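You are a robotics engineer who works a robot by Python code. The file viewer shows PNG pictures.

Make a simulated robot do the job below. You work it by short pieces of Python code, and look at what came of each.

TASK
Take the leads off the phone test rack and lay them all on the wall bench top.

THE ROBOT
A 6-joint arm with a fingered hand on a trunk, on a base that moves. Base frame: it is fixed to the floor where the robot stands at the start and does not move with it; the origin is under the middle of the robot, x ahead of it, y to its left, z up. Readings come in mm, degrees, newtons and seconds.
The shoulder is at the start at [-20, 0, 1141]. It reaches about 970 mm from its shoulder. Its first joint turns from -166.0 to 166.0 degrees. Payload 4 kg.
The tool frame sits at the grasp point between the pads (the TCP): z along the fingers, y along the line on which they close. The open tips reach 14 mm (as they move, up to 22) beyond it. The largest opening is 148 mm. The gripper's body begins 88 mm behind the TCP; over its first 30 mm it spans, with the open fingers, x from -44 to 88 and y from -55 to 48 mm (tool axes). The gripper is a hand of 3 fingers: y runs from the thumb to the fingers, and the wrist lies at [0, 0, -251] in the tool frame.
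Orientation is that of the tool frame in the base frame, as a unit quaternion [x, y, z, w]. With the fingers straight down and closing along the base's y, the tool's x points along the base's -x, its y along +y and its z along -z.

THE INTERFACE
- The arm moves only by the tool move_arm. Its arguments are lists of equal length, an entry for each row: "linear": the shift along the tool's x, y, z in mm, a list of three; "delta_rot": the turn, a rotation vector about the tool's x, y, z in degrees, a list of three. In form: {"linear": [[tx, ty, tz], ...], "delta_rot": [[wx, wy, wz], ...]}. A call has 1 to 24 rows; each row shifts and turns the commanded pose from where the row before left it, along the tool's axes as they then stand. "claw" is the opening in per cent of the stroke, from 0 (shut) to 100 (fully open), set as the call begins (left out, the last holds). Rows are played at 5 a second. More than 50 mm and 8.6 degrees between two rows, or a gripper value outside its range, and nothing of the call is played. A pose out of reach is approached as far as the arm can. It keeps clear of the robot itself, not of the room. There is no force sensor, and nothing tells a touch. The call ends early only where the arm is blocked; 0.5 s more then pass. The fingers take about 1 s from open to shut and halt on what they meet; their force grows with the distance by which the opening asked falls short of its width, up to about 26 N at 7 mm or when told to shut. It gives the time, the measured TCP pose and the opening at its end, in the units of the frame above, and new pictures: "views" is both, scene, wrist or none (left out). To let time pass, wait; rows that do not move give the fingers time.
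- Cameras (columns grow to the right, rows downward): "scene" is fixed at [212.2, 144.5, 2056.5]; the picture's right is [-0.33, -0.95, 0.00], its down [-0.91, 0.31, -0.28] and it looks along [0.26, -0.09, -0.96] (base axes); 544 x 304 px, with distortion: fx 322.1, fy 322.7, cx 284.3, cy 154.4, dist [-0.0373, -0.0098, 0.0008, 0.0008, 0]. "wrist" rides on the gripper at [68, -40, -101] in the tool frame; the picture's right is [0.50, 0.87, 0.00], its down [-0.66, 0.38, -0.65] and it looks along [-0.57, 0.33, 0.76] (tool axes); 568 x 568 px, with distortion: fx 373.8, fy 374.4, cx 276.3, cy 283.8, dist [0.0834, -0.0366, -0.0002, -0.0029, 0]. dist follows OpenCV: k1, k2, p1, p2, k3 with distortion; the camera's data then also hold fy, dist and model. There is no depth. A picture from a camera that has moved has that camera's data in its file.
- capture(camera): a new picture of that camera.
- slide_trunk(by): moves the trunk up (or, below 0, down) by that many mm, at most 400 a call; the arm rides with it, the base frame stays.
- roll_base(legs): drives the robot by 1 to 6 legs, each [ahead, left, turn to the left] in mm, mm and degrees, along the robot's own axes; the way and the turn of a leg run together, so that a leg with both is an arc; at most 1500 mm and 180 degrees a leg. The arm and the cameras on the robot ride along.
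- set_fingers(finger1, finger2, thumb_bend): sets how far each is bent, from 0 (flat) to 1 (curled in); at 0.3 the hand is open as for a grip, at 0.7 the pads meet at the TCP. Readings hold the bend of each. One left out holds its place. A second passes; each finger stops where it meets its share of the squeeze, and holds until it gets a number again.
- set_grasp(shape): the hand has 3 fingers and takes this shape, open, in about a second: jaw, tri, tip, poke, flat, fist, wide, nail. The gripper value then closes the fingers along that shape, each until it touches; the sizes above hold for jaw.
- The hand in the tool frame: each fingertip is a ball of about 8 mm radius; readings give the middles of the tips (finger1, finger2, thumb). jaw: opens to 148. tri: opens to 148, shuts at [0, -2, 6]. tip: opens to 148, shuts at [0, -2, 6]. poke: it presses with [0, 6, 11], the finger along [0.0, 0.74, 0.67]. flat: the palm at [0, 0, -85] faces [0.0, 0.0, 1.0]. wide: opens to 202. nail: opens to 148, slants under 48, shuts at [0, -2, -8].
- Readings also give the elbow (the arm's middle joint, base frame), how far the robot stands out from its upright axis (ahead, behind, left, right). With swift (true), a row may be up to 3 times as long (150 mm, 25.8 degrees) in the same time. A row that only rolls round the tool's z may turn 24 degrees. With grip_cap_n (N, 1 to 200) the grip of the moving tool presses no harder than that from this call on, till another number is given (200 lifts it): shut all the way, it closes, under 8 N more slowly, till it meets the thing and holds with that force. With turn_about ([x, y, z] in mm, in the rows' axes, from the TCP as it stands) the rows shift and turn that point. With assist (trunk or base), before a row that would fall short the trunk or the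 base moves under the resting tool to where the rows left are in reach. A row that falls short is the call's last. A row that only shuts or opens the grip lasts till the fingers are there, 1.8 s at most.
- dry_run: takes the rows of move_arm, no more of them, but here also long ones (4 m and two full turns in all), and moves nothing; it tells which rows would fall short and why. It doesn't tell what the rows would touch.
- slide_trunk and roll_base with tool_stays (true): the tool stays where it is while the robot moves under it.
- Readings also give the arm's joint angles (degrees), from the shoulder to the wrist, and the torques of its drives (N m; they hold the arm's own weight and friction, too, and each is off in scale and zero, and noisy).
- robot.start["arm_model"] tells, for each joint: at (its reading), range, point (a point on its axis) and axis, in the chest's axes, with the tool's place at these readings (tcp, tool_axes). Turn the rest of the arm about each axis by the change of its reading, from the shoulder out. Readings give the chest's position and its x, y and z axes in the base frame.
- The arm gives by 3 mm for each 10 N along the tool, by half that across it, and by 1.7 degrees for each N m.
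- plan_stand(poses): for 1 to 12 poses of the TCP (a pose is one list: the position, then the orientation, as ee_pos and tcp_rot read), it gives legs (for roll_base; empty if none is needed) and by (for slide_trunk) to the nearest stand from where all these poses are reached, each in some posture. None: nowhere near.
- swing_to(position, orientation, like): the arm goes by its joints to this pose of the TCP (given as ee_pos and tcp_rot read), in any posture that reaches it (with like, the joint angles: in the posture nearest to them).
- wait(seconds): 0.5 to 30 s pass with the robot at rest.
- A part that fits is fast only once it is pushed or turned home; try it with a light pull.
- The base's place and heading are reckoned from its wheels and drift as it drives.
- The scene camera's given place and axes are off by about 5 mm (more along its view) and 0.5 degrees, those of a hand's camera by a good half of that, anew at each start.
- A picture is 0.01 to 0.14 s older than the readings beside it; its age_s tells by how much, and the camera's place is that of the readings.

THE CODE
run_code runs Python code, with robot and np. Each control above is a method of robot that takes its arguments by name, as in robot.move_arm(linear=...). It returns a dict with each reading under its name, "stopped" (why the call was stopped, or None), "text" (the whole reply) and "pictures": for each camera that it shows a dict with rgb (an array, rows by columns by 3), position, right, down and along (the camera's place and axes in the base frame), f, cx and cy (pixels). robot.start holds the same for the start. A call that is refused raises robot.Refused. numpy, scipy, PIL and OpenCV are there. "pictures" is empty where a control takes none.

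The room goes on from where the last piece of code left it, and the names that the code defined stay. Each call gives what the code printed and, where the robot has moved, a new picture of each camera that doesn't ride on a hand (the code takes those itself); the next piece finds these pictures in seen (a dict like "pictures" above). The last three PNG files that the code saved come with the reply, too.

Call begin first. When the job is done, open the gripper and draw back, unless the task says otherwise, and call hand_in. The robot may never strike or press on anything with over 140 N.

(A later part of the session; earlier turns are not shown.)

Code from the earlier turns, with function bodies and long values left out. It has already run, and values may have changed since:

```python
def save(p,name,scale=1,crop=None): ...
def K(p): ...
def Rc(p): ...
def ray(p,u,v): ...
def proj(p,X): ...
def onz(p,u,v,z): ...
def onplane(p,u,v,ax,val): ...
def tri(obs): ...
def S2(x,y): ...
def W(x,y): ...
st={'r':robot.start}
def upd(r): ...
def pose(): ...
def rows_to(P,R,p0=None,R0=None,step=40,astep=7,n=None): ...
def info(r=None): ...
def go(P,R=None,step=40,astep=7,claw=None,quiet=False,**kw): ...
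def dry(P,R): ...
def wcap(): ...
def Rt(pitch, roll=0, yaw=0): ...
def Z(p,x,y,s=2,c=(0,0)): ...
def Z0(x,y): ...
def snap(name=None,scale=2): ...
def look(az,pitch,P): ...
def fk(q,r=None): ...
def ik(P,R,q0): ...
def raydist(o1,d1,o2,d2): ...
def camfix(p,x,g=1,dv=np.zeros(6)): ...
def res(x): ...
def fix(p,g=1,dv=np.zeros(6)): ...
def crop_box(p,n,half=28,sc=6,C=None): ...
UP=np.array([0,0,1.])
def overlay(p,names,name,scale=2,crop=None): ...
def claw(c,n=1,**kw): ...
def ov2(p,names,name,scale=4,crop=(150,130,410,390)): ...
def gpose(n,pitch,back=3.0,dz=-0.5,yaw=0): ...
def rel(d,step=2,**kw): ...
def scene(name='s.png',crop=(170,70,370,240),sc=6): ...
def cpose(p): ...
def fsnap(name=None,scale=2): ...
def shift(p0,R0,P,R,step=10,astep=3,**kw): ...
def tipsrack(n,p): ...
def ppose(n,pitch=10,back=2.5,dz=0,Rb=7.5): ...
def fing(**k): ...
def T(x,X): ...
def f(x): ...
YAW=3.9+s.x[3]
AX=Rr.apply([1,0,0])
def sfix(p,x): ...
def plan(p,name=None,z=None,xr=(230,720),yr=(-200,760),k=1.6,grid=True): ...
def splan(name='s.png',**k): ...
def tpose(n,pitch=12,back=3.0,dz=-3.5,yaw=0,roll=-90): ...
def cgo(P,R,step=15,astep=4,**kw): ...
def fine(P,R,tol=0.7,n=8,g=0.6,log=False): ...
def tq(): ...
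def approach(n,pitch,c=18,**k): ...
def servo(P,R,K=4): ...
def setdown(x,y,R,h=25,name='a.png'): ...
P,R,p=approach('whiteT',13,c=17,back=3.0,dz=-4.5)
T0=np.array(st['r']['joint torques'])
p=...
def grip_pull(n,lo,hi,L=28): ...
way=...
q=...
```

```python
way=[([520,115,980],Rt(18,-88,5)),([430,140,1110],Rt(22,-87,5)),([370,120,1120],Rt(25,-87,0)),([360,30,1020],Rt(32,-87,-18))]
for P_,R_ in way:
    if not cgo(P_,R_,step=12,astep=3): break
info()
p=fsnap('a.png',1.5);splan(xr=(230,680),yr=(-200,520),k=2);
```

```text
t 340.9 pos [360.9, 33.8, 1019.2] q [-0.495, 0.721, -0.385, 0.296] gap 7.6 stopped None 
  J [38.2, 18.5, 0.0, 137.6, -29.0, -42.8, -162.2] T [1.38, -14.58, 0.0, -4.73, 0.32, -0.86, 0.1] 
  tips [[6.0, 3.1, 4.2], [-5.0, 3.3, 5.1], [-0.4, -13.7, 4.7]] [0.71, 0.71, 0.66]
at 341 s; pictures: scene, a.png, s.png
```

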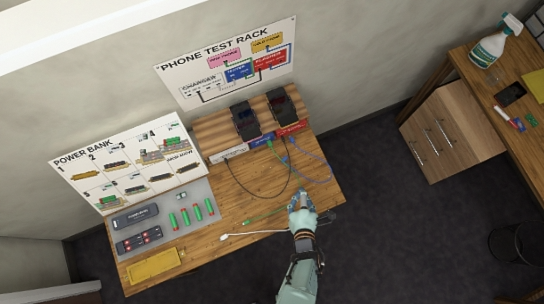

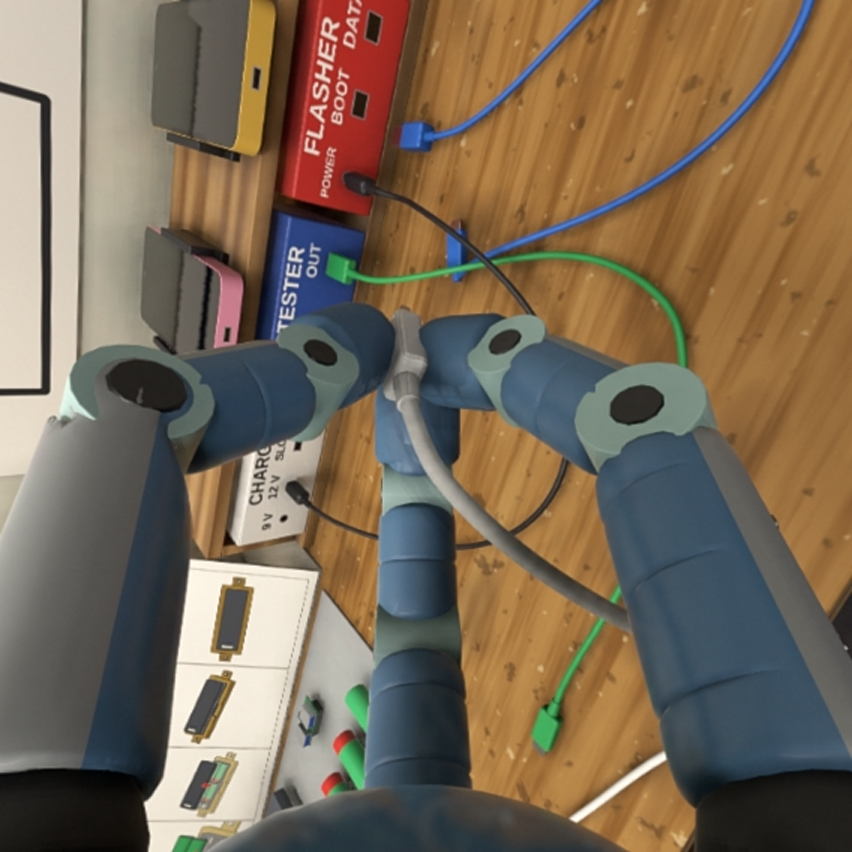

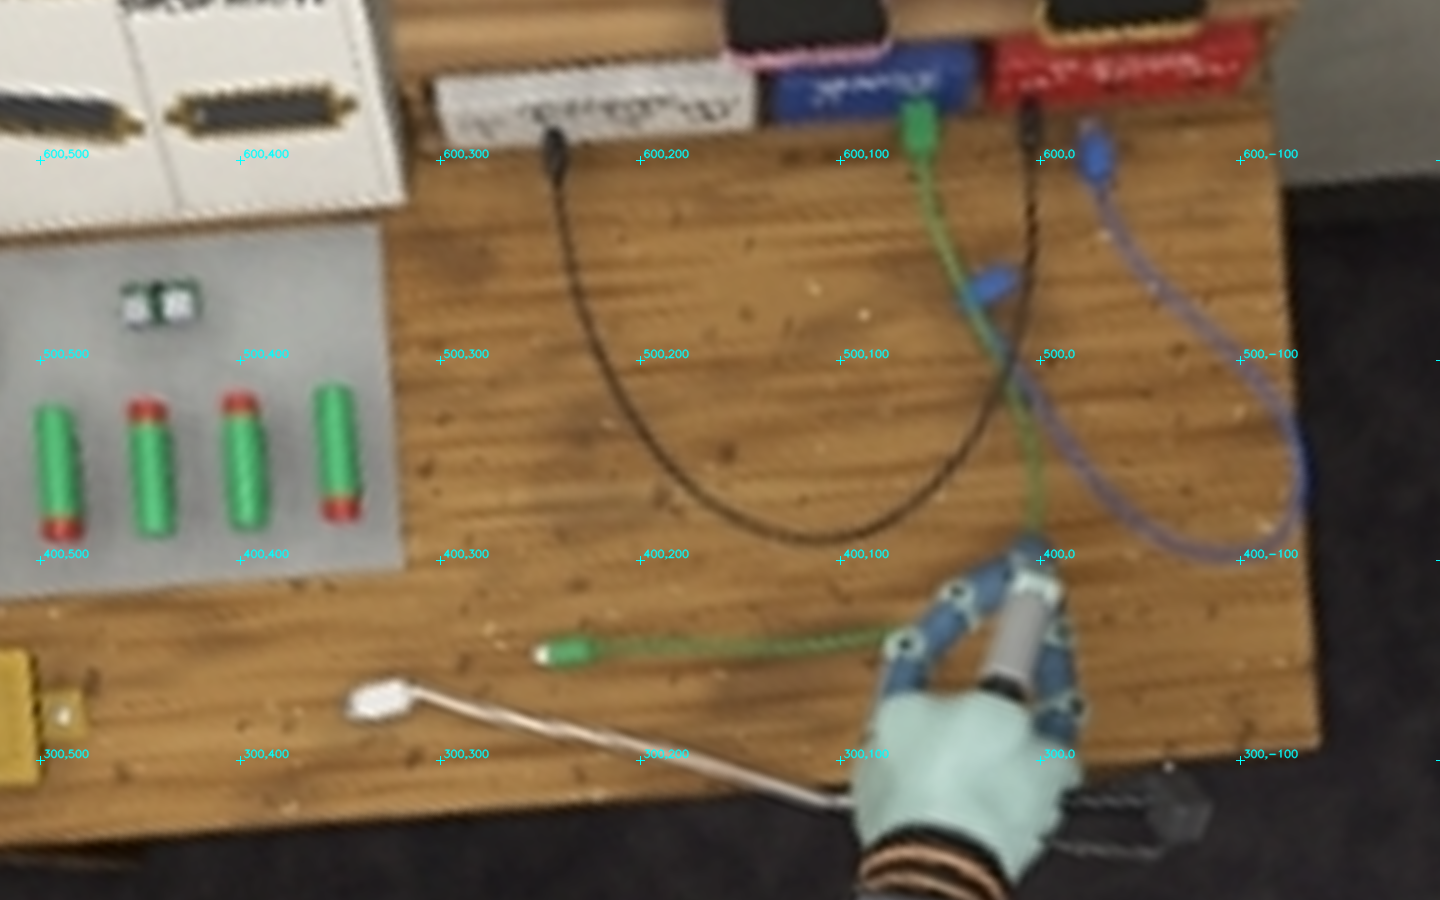

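```python
way=[([400,100,1100],Rt(25,-90,0)),([400,220,1220],Rt(18,-90,25)),([385,270,1340],Rt(15,-90,45)),([385,120,1345],Rt(15,-90,45)),([375,10,1335],Rt(15,-90,45)),([365,30,1270],Rt(15,-90,55)),([345,130,1180],Rt(22,-90,75)),([328,260,1040],Rt(30,-90,90)),([318,390,910],Rt(36,-90,94))]
q=st['r']['joint angles']
for P_,R_ in way:
    q,c=ik(np.array(P_,float),R_,q);print(q.round(),round(c,3))
```

```text
[  37.   11.   -0.  135.  -52.  -47. -152.] 0.0
[  34.   -1.   -0.  130.  -79.  -58. -131.] 0.0
[  35.   -4.    0.  113.  -96.  -77. -112.] 0.0
[  51.   11.    0.   94. -101.  -92. -111.] 0.0
[  59.   25.    0.   76. -103. -101. -109.] 0.0
[  57.   30.   -0.   78. -108. -106. -119.] 0.0
[  47.   30.   -0.   88. -123. -104. -134.] 0.0
[  31.   32.   -0.  104. -129.  -85. -150.] 0.0
[  14.   40.   -0.  114. -119.  -63. -160.] 0.0
at 341 s; pictures: none, as the robot has not moved
```

```python
for P_,R_ in way[:3]:
    if not cgo(P_,R_,step=12,astep=3): break
info()
p=fsnap('a.png',1.5);s=robot.capture(camera='scene')['pictures']['scene'];save(s,'s.png',4,(130,100,400,304))
```

```text
t 351.5 pos [385.6, 273.9, 1341.0] q [0.732, -0.306, 0.232, -0.563] gap 7.5 stopped None 
  J [34.9, -4.4, 0.0, 113.4, -96.5, -76.4, -111.6] T [1.76, -9.95, 0.12, -7.69, 1.11, -0.48, 0.08] 
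  tips [[6.0, 3.1, 4.2], [-5.4, 2.4, 4.0], [-0.4, -13.7, 4.7]] [0.71, 0.71, 0.66]
at 352 s; pictures: scene, a.png, s.png
```

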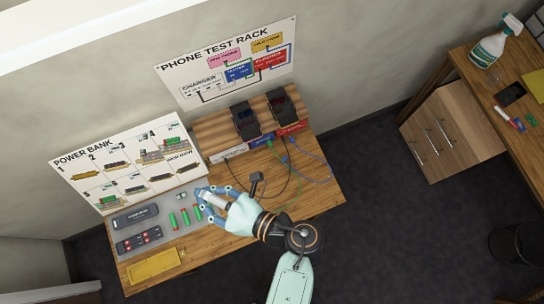

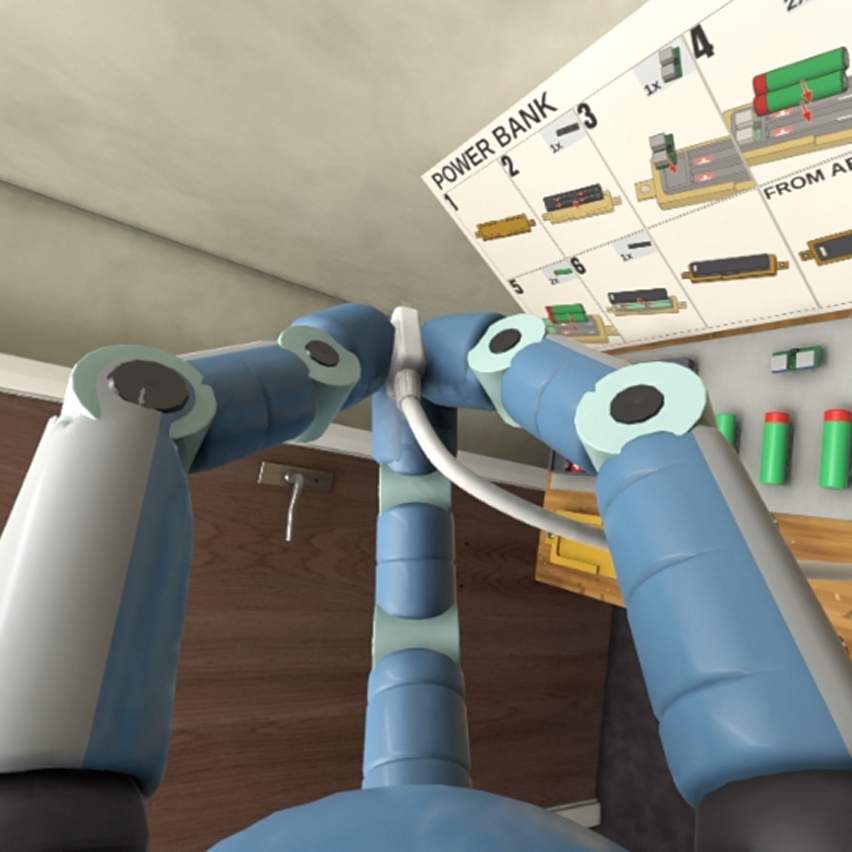

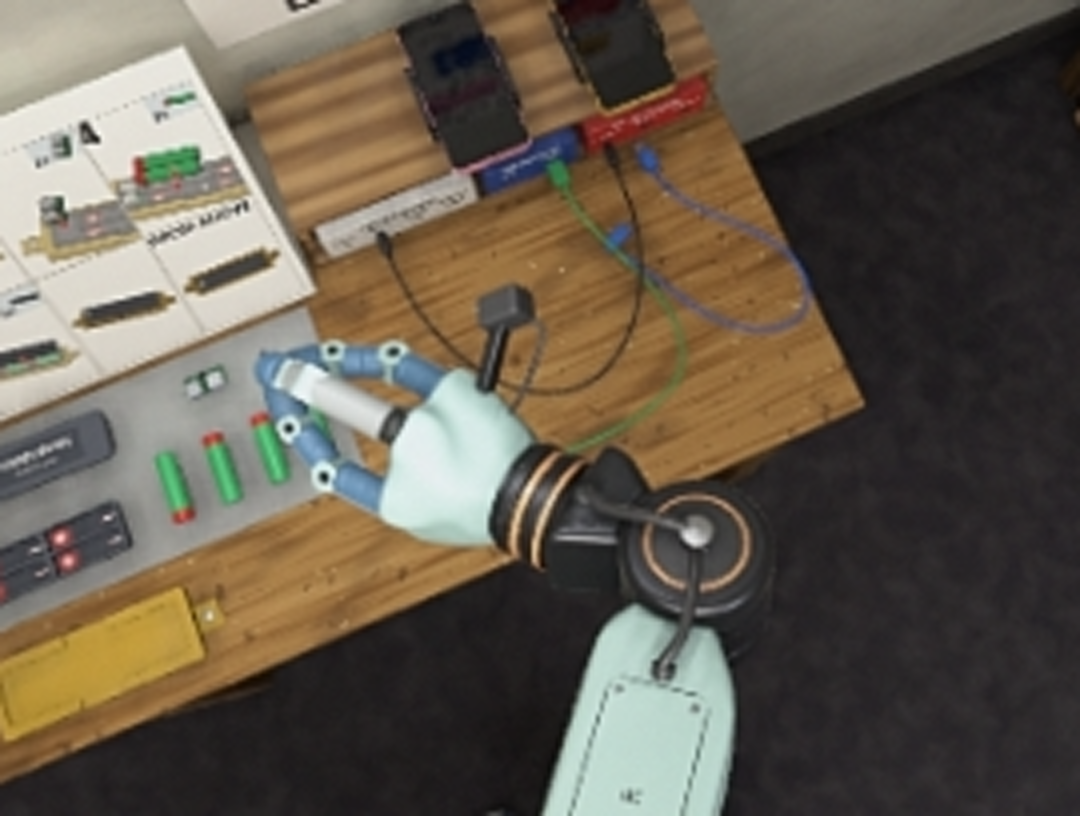

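```python
def inplane(p,u,v,s=1.5):
    o,d=ray(*Z(p,u,v,s));z=p['R'].apply([0,0,1]);h=np.array([z[0],z[1],0]);h/=np.linalg.norm(h);n=np.cross(UP,h)
    X=o+d*((p['P']-o)@n)/(d@n);return (X-p['P'])@h,(X-p['P'])[2]
for uv in [(410,405),(450,470),(520,512),(600,538),(810,569),(850,571)]: print(np.round(inplane(p,*uv)))
for P_,R_ in way[3:5]:
    if not cgo(P_,R_,step=12,astep=3): break
upd(robot.wait(seconds=2));info()
p=fsnap('a.png',1.5);s=robot.capture(camera='scene')['pictures']['scene'];save(s,'s.png',4,(130,100,400,304))
```

```text
[-5.  4.]
[-22.  -1.]
[-29. -16.]
[-33. -38.]
[ -33. -127.]
[ -32. -154.]
t 362.6 pos [372.0, 14.1, 1338.9] q [0.732, -0.303, 0.235, -0.563] gap 0.1 stopped None 
  J [59.3, 24.1, 0.0, 77.2, -102.8, -100.8, -108.6] T [2.36, -18.56, 0.15, -7.51, 1.09, -0.33, 0.09] 
  tips [[3.8, 3.3, 9.1], [-3.1, 0.3, 7.0], [-0.2, -7.0, 7.9]] [0.7, 0.71, 0.7]
at 364 s; pictures: scene, a.png, s.png
```

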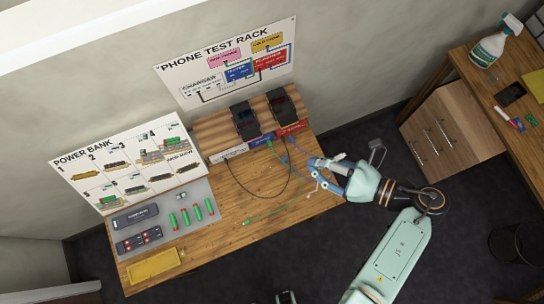

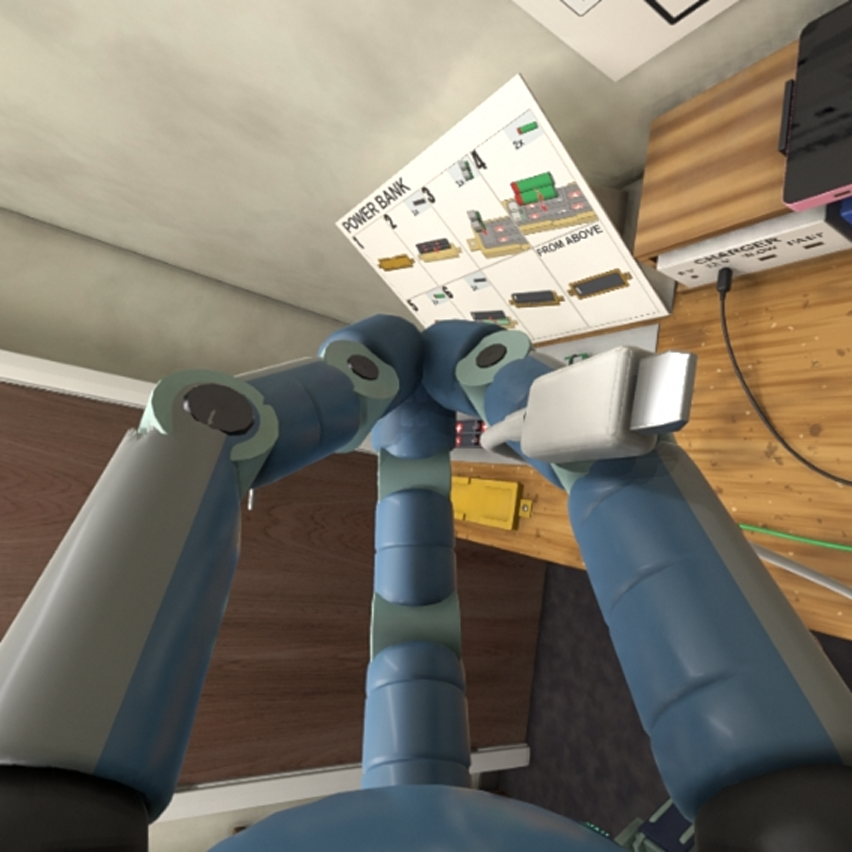

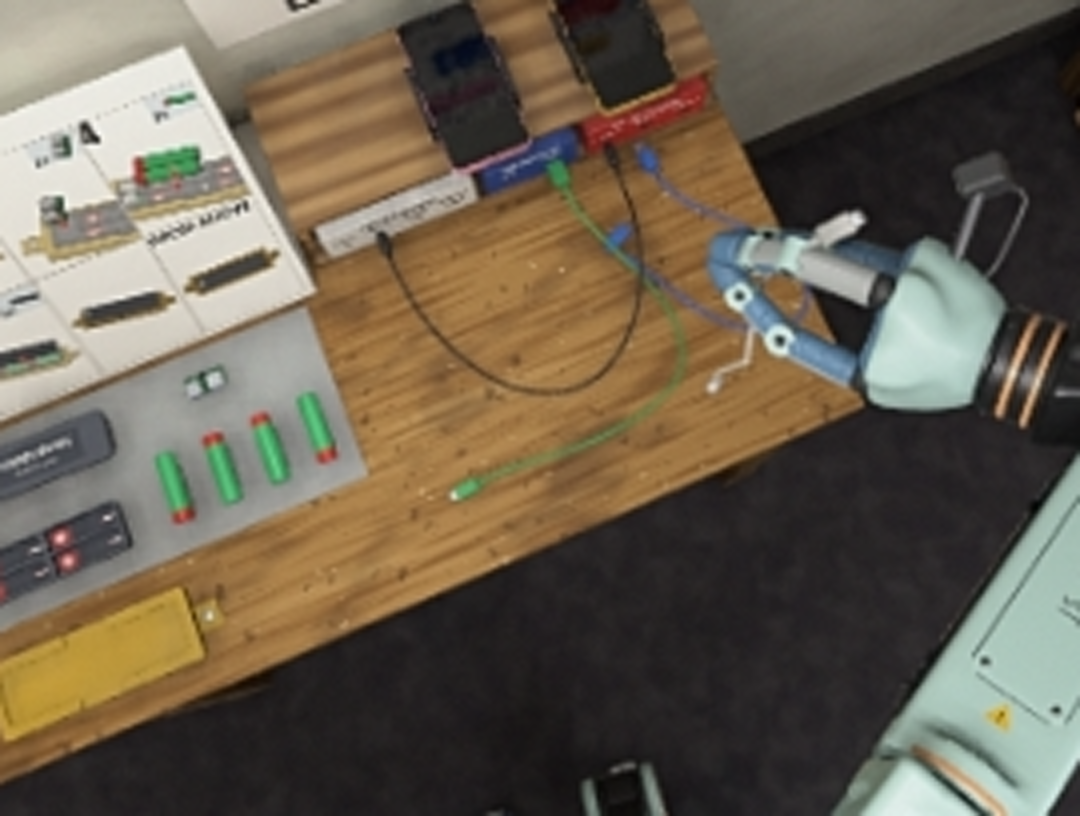

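```python
R=pose()[1]
go([368,45,1265],R,step=8,quiet=True)
go([360,150,1140],R,step=8,quiet=True)
info()
p=fsnap('a.png',1.5);splan(xr=(230,680),yr=(-200,520),k=2);
```

```text
t 372.7 pos [360.9, 148.0, 1139.9] q [0.733, -0.303, 0.233, -0.563] gap 0.1 stopped None 
  J [48.9, 22.0, 0.0, 117.1, -98.8, -84.3, -143.8] T [1.74, -16.93, -0.08, -5.67, 0.65, -0.83, 0.14] 
  tips [[3.8, 4.4, 7.3], [-3.1, 0.3, 7.0], [0.5, -6.2, 7.3]] [0.7, 0.71, 0.7]
at 374 s; pictures: scene, a.png, s.png
```

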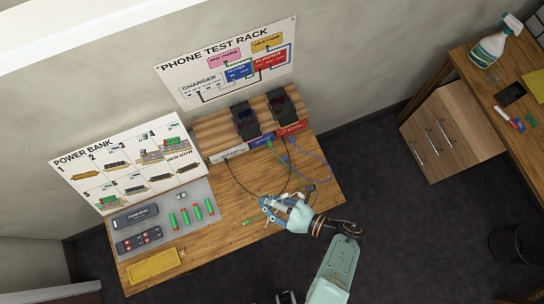

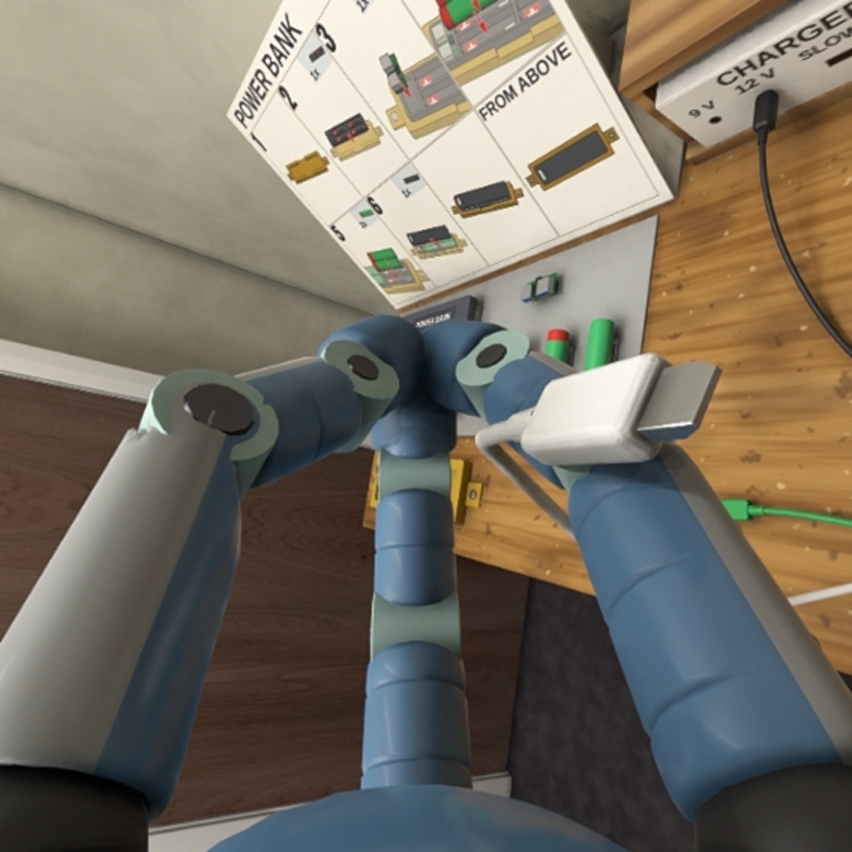

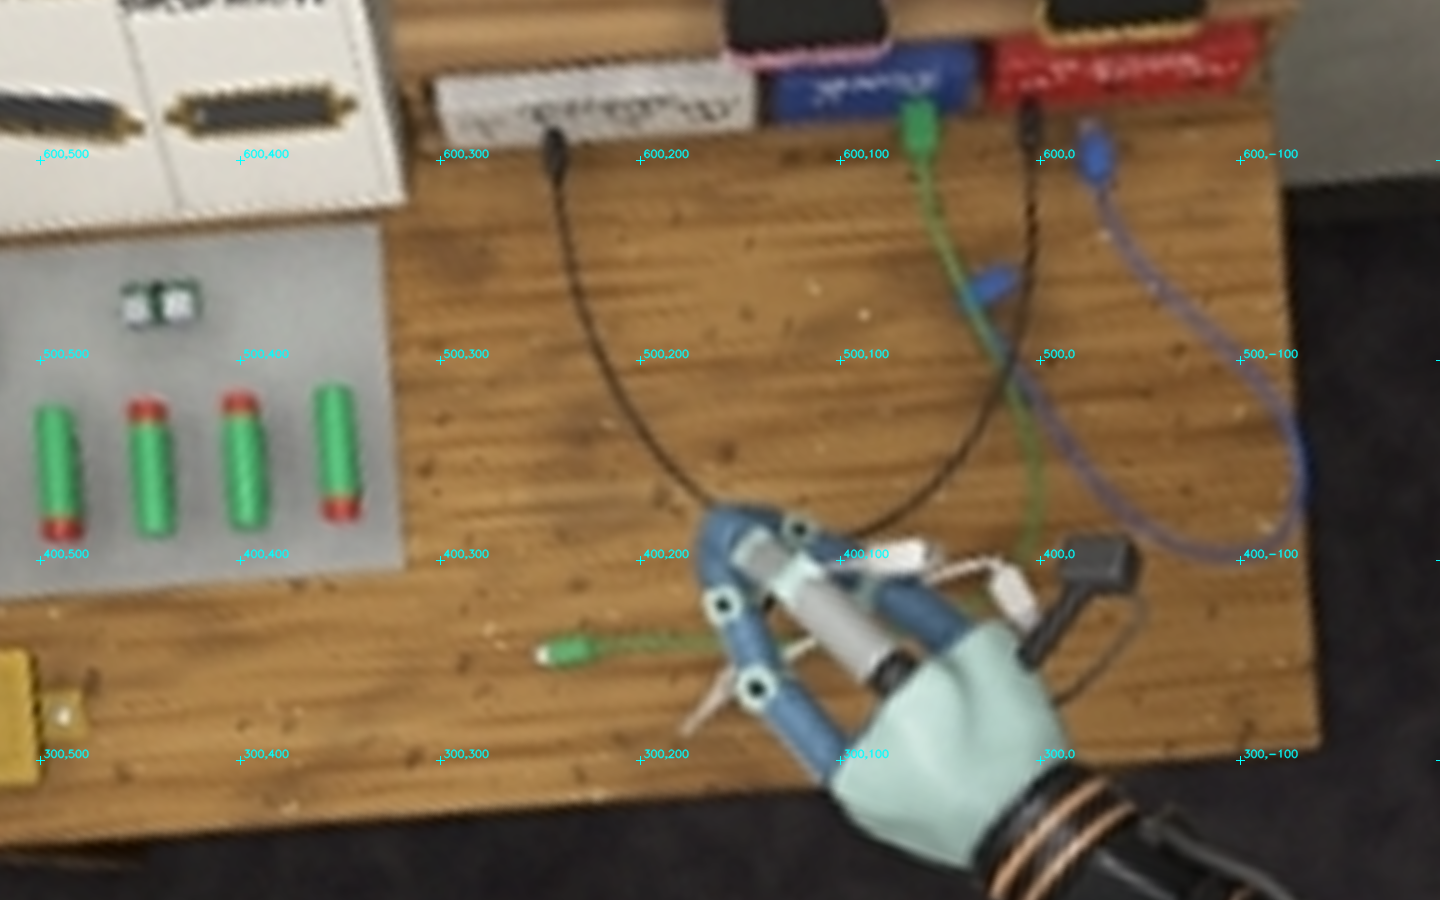

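```python
way=[([378,290,1050],Rt(17,-90,32)),([372,385,965],Rt(20,-88,28)),([368,420,915],Rt(24,-86,28))]
q=st['r']['joint angles']
for P_,R_ in way:
    q,c=ik(np.array(P_,float),R_,q);print(q.round(),round(c,3))
go(*way[0],step=8,astep=2,quiet=True)
a=splan(None,xr=(230,520),yr=(-100,520),k=2)
go(*way[1],step=8,astep=2)
b=splan(None,xr=(230,520),yr=(-100,520),k=2);save(np.vstack([a,b]),'s.png')
p=fsnap('a.png',1.5)
```

```text
[  26.   22.    0.  141.  -62.  -70. -168.] 0.0
[   6.   35.    0.  146.  -33.  -76. -182.] 0.0
[  -2.   41.   -0.  144.  -24.  -77. -182.] 0.0
t 382.9 pos [377.6, 316.8, 1027.1] q [0.702, -0.404, 0.285, -0.512] gap 0.1 stopped None 
  J [21.3, 24.1, 0.0, 143.5, -54.5, -70.0, -172.3] T [1.33, -15.32, -0.03, -2.74, 0.15, -0.99, 0.14] 
  tips [[3.8, 4.4, 7.3], [-3.1, 0.3, 7.0], [0.5, -6.2, 7.3]] [0.7, 0.71, 0.7]
at 384 s; pictures: scene, s.png, a.png
```

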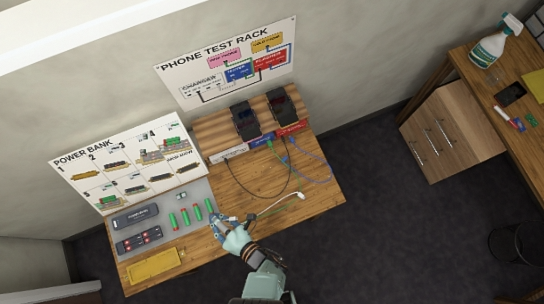

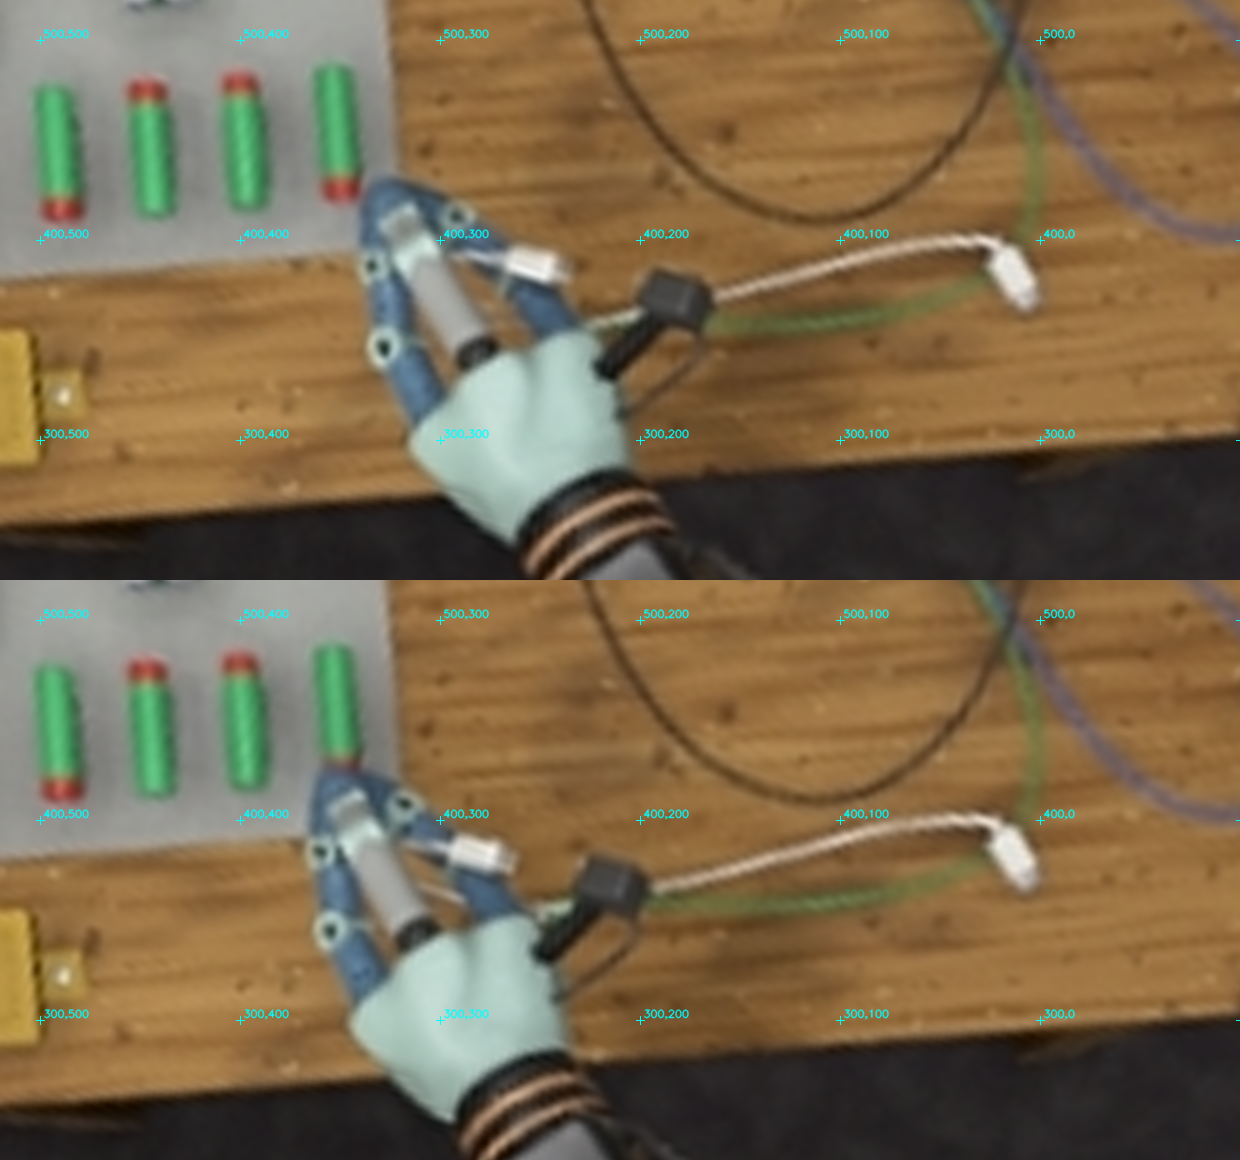

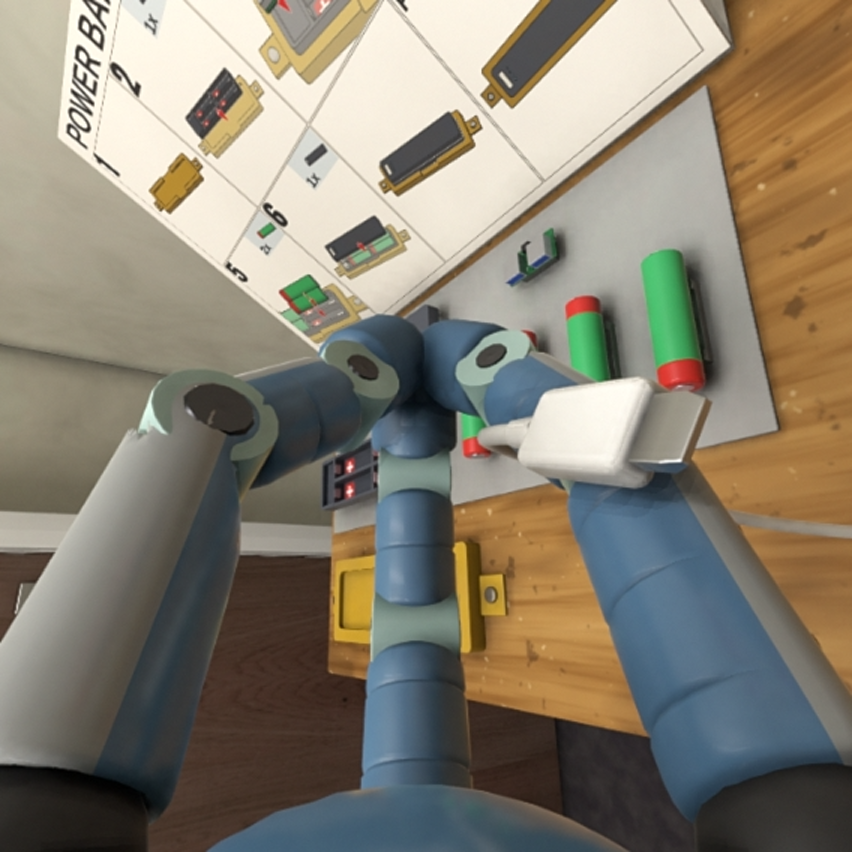

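```python
print(st['r']['text'][:400])
way=[([365,360,975],Rt(22,-88,50)),([356,405,925],Rt(27,-86,58)),([352,420,890],Rt(32,-85,60))]
q=st['r']['joint angles']
for P_,R_ in way:
    q,c=ik(np.array(P_,float),R_,q);print(q.round(),round(c,3))
go(*way[0],step=6,astep=2)
go(*way[1],step=6,astep=2)
b=splan(xr=(230,520),yr=(-100,520),k=2)
p=fsnap('a.png',1.5)
```

```text
time: 384.3
ee_pos: [377.6, 316.6, 1027.3]
tcp_rot: [0.702, -0.404, 0.285, -0.512]
finger_gap: 0.1
shape: tip
bend: [0.7, 0.71, 0.7]
fingertips: [[3.8, 4.4, 7.3], [-3.1, 0.3, 7.0], [0.5, -6.2, 7.3]]
joint angles: [21.4, 24.1, 0.0, 143.5, -54.5, -70.0, -172.3]
joint torques: [1.26, -14.97, 0.0, -2.84, 0.19, -1.07, 0.14]
elbow: [105.7, 236.1, 1445.1]
trunk travel left (down, up): [-289.0, 28.0]
robo
[  20.   33.   -0.  135.  -73.  -68. -171.] 0.0
[  14.   38.    0.  131.  -74.  -63. -171.] 0.0
[  10.   41.    0.  130.  -72.  -58. -172.] 0.0
t 389.1 pos [365.0, 359.7, 975.7] q [0.774, -0.298, 0.183, -0.528] gap 0.1 stopped None 
  J [20.3, 32.4, 0.0, 134.8, -72.9, -68.0, -170.6] T [1.13, -17.32, 0.08, -2.51, 0.2, -0.98, 0.16] 
  tips [[3.8, 4.4, 7.3], [-3.1, 0.3, 7.0], [0.5, -6.2, 7.3]] [0.7, 0.71, 0.7]
t 392.0 pos [356.1, 404.9, 924.6] q [0.809, -0.264, 0.127, -0.509] gap 0.1 stopped None 
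  J [14.0, 38.2, 0.0, 131.5, -74.1, -63.5, -171.3] T [1.57, -17.78, -0.08, -2.36, 0.08, -0.97, 0.09] 
  tips [[3.8, 4.4, 7.3], [-3.1, 0.3, 7.0], [0.5, -6.2, 7.3]] [0.7, 0.71, 0.7]
at 393 s; pictures: scene, s.png, a.png
```

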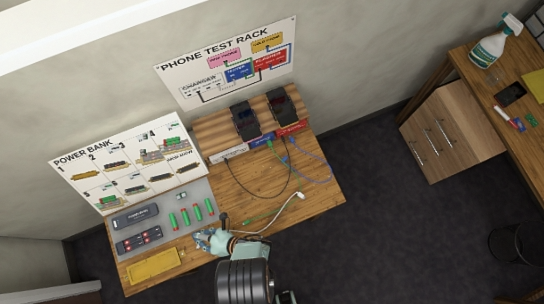

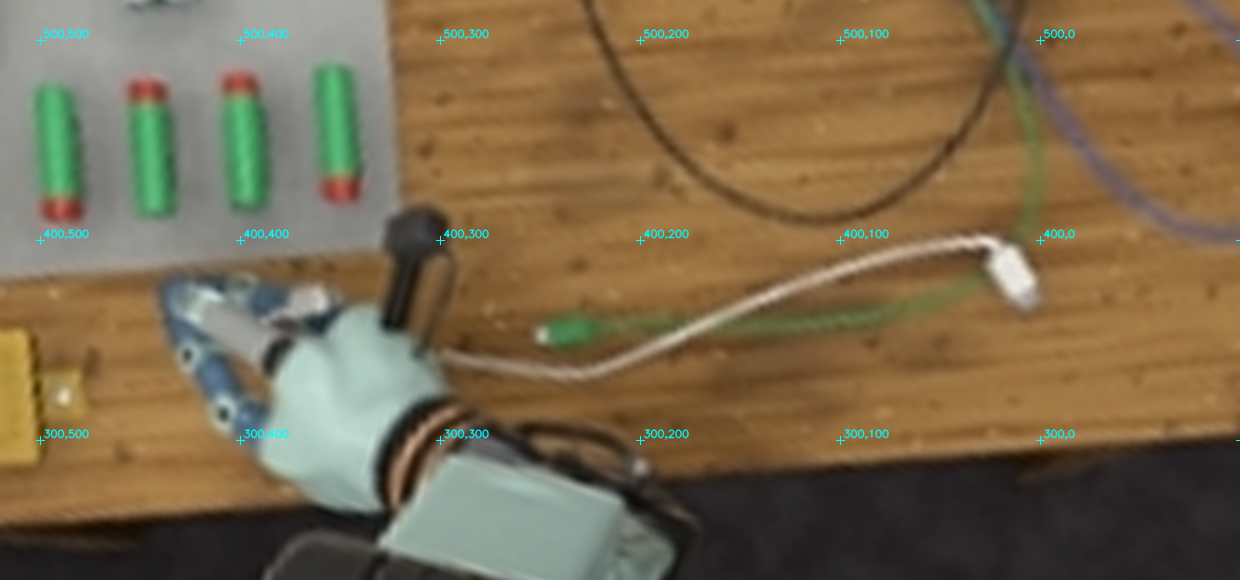

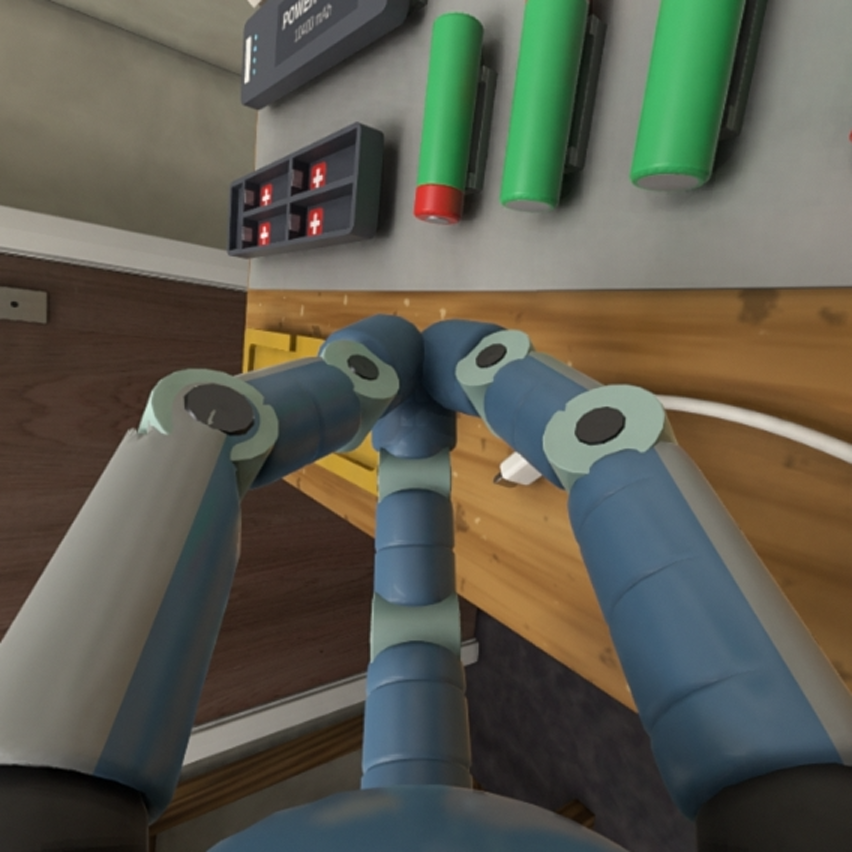

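```python
go([365,340,1020],Rt(27,-88,60),step=15,quiet=True)
go([470,130,1040],Rt(25,-90,15),step=25,claw=25)
b=splan(xr=(230,680),yr=(-200,520),k=2)
```

```text
t 399.6 pos [471.4, 130.3, 1040.2] q [0.67, -0.511, 0.326, -0.429] gap 35.6 stopped None 
  J [33.3, 27.1, 0.0, 120.4, -62.8, -52.6, -151.5] T [1.73, -17.95, -0.16, -5.2, 0.5, -0.82, 0.05] 
  tips [[23.1, 13.3, 6.8], [-22.3, 13.1, 6.2], [0.5, -25.7, 6.3]] [0.6, 0.6, 0.6]
at 400 s; pictures: scene, s.png
```

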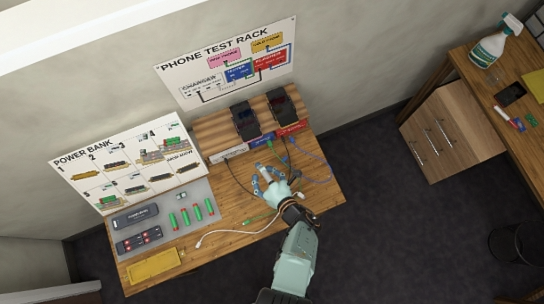

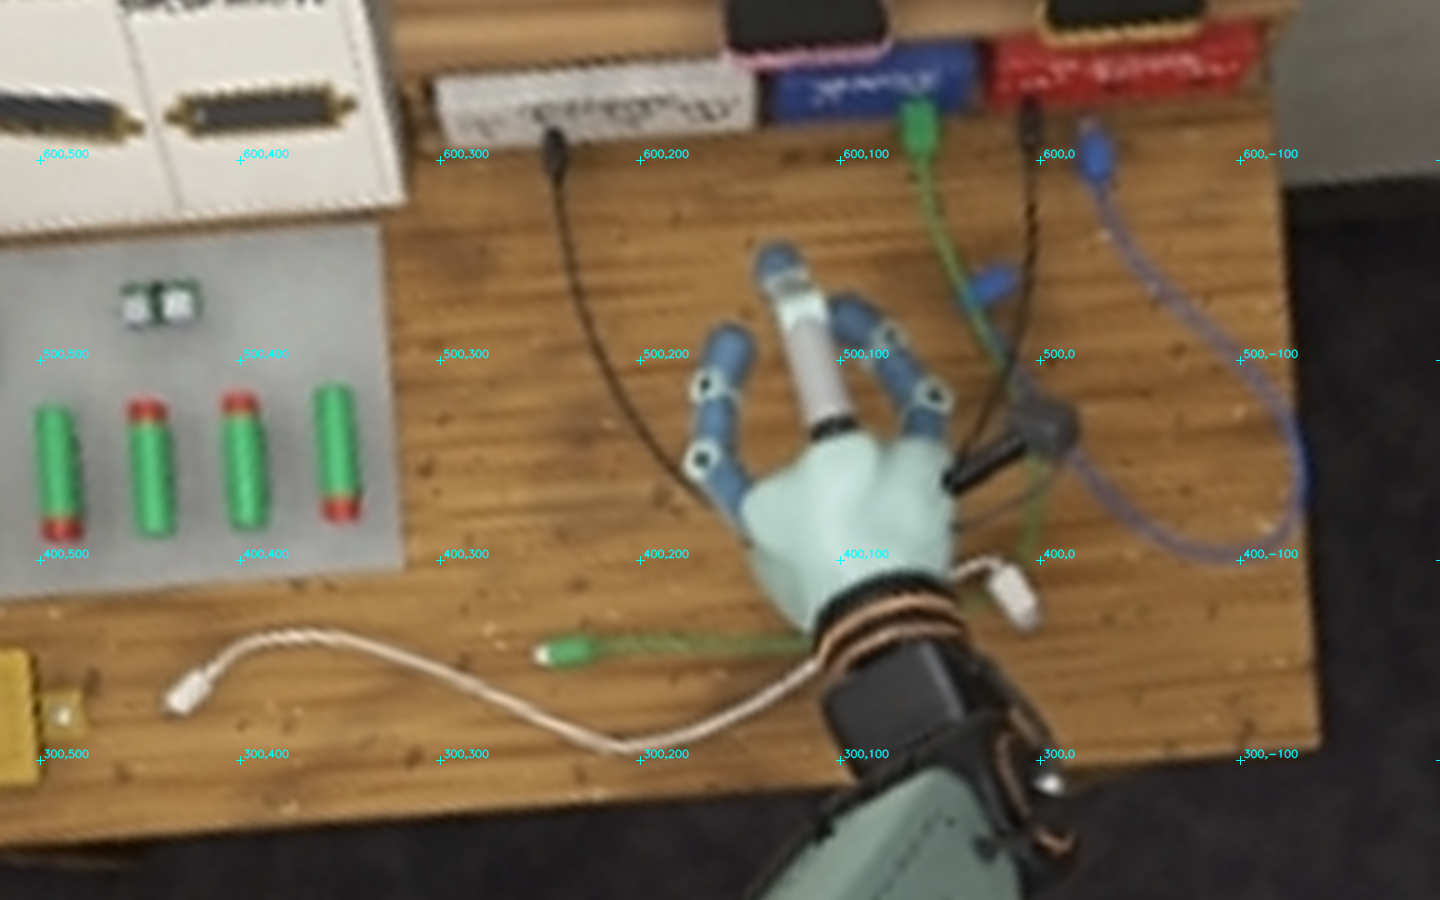

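```python
P,R,p=approach('blackF',15,c=16,back=3.0,dz=-4.0)
overlay(p,['blackF','greenT'],'a.png',1.5)
T0=np.array(st['r']['joint torques'])
if abs(T0[0]-1.7)<1.3:
    p=servo(P,R);print(tipsrack('blackF',p));ov2(p,['blackF'],'b.png');
```

```text
T [2.0, -22.84, 0.0, -5.14, 0.47, -0.92, 0.16]
err [1.08 0.73 0.41] 0.22 0
   T [2.28, -24.22, -0.06, -5.15, 0.37, -0.97, 0.15]
err [0.87 0.07 0.3 ] 0.28 1
t 407.7 pos [583.9, 10.8, 886.5] q [0.58, -0.541, 0.417, -0.444] gap 23.7 stopped None 
  J [33.4, 62.2, 0.0, 87.1, -44.7, -58.1, -159.4] T [2.24, -24.41, 0.0, -4.84, 0.35, -0.89, 0.1] 
  tips [[17.4, 10.1, 5.8], [-18.4, 10.3, 7.1], [-0.2, -19.3, 6.0]] [0.64, 0.63, 0.63]
[[-20.95 -17.38 -10.32]
 [-19.72  18.41 -11.02]
 [-13.13   0.35  17.94]]
est err [-1.26  0.05  0.67] last [-6.28  0.25  3.37]
   T [0.62, -25.33, 0.08, -7.61, 0.84, -0.61, 0.05]
[[-11.78 -15.75 -10.11]
 [-10.95  16.54 -10.37]
 [ -4.24   0.31  17.98]]
at 413 s; pictures: scene, a.png, b.png
```

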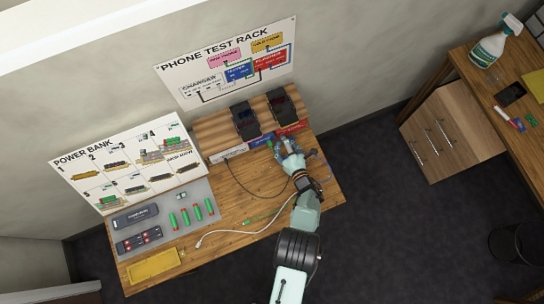

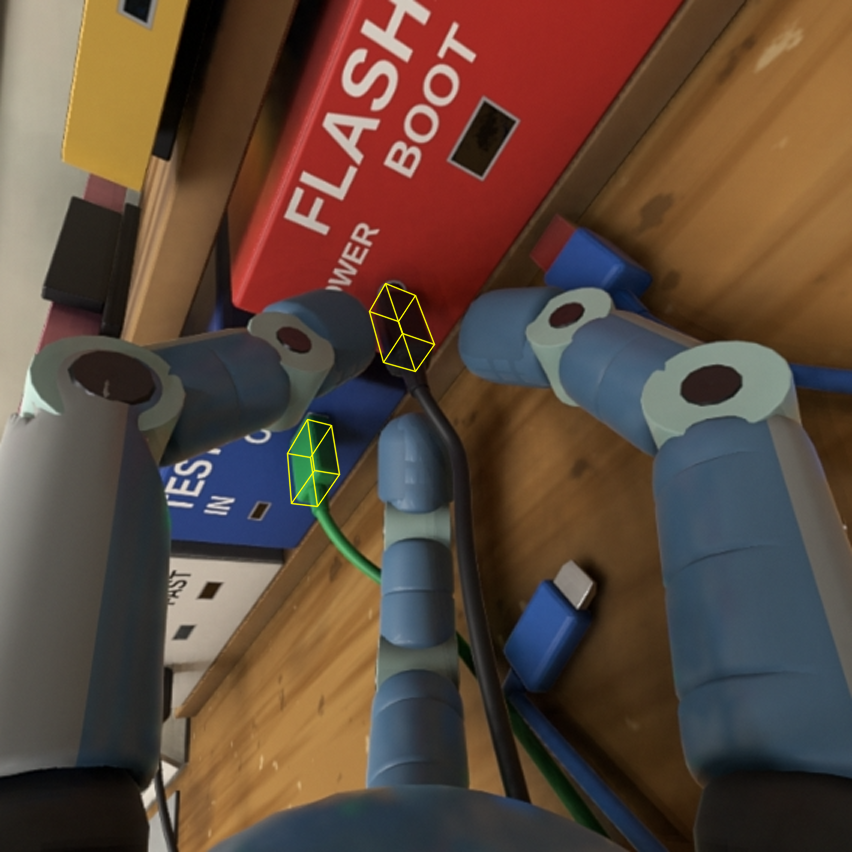

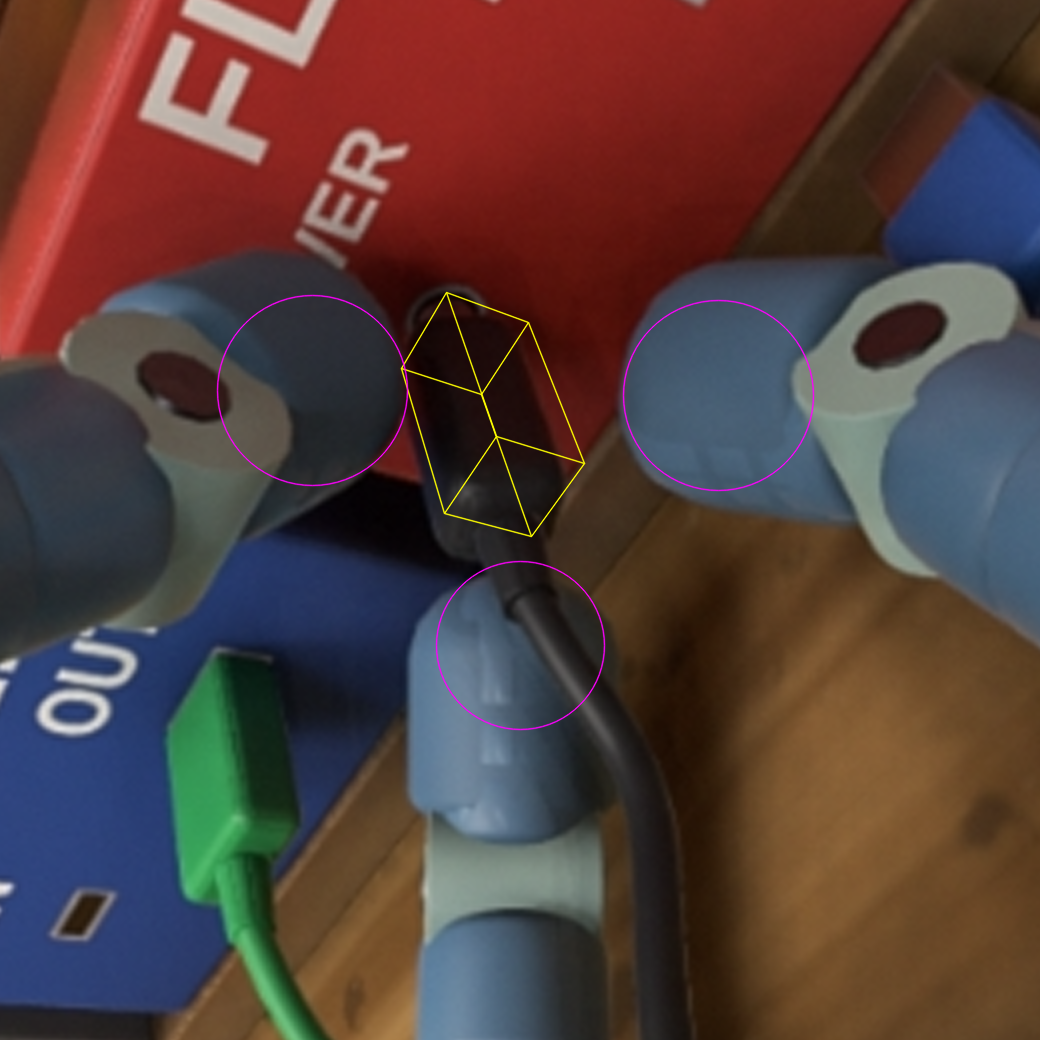

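```python
rel(-25*AX+3*UP,4);tq()
rel(-15*AX+50*UP,8);tq()
cgo([520,-50,960],Rt(35,-90,YAW),claw=60);pa=fsnap('a.png',2)
cgo([470,-70,980],Rt(40,-90,YAW-15),claw=100);pb=fsnap('b.png',2)
```

```text
T [2.21, -24.09, -0.13, -5.32, 0.35, -0.99, 0.11]
   T [2.32, -23.55, 0.03, -5.52, 0.32, -0.97, 0.19]
at 422 s; pictures: scene, a.png, b.png
```

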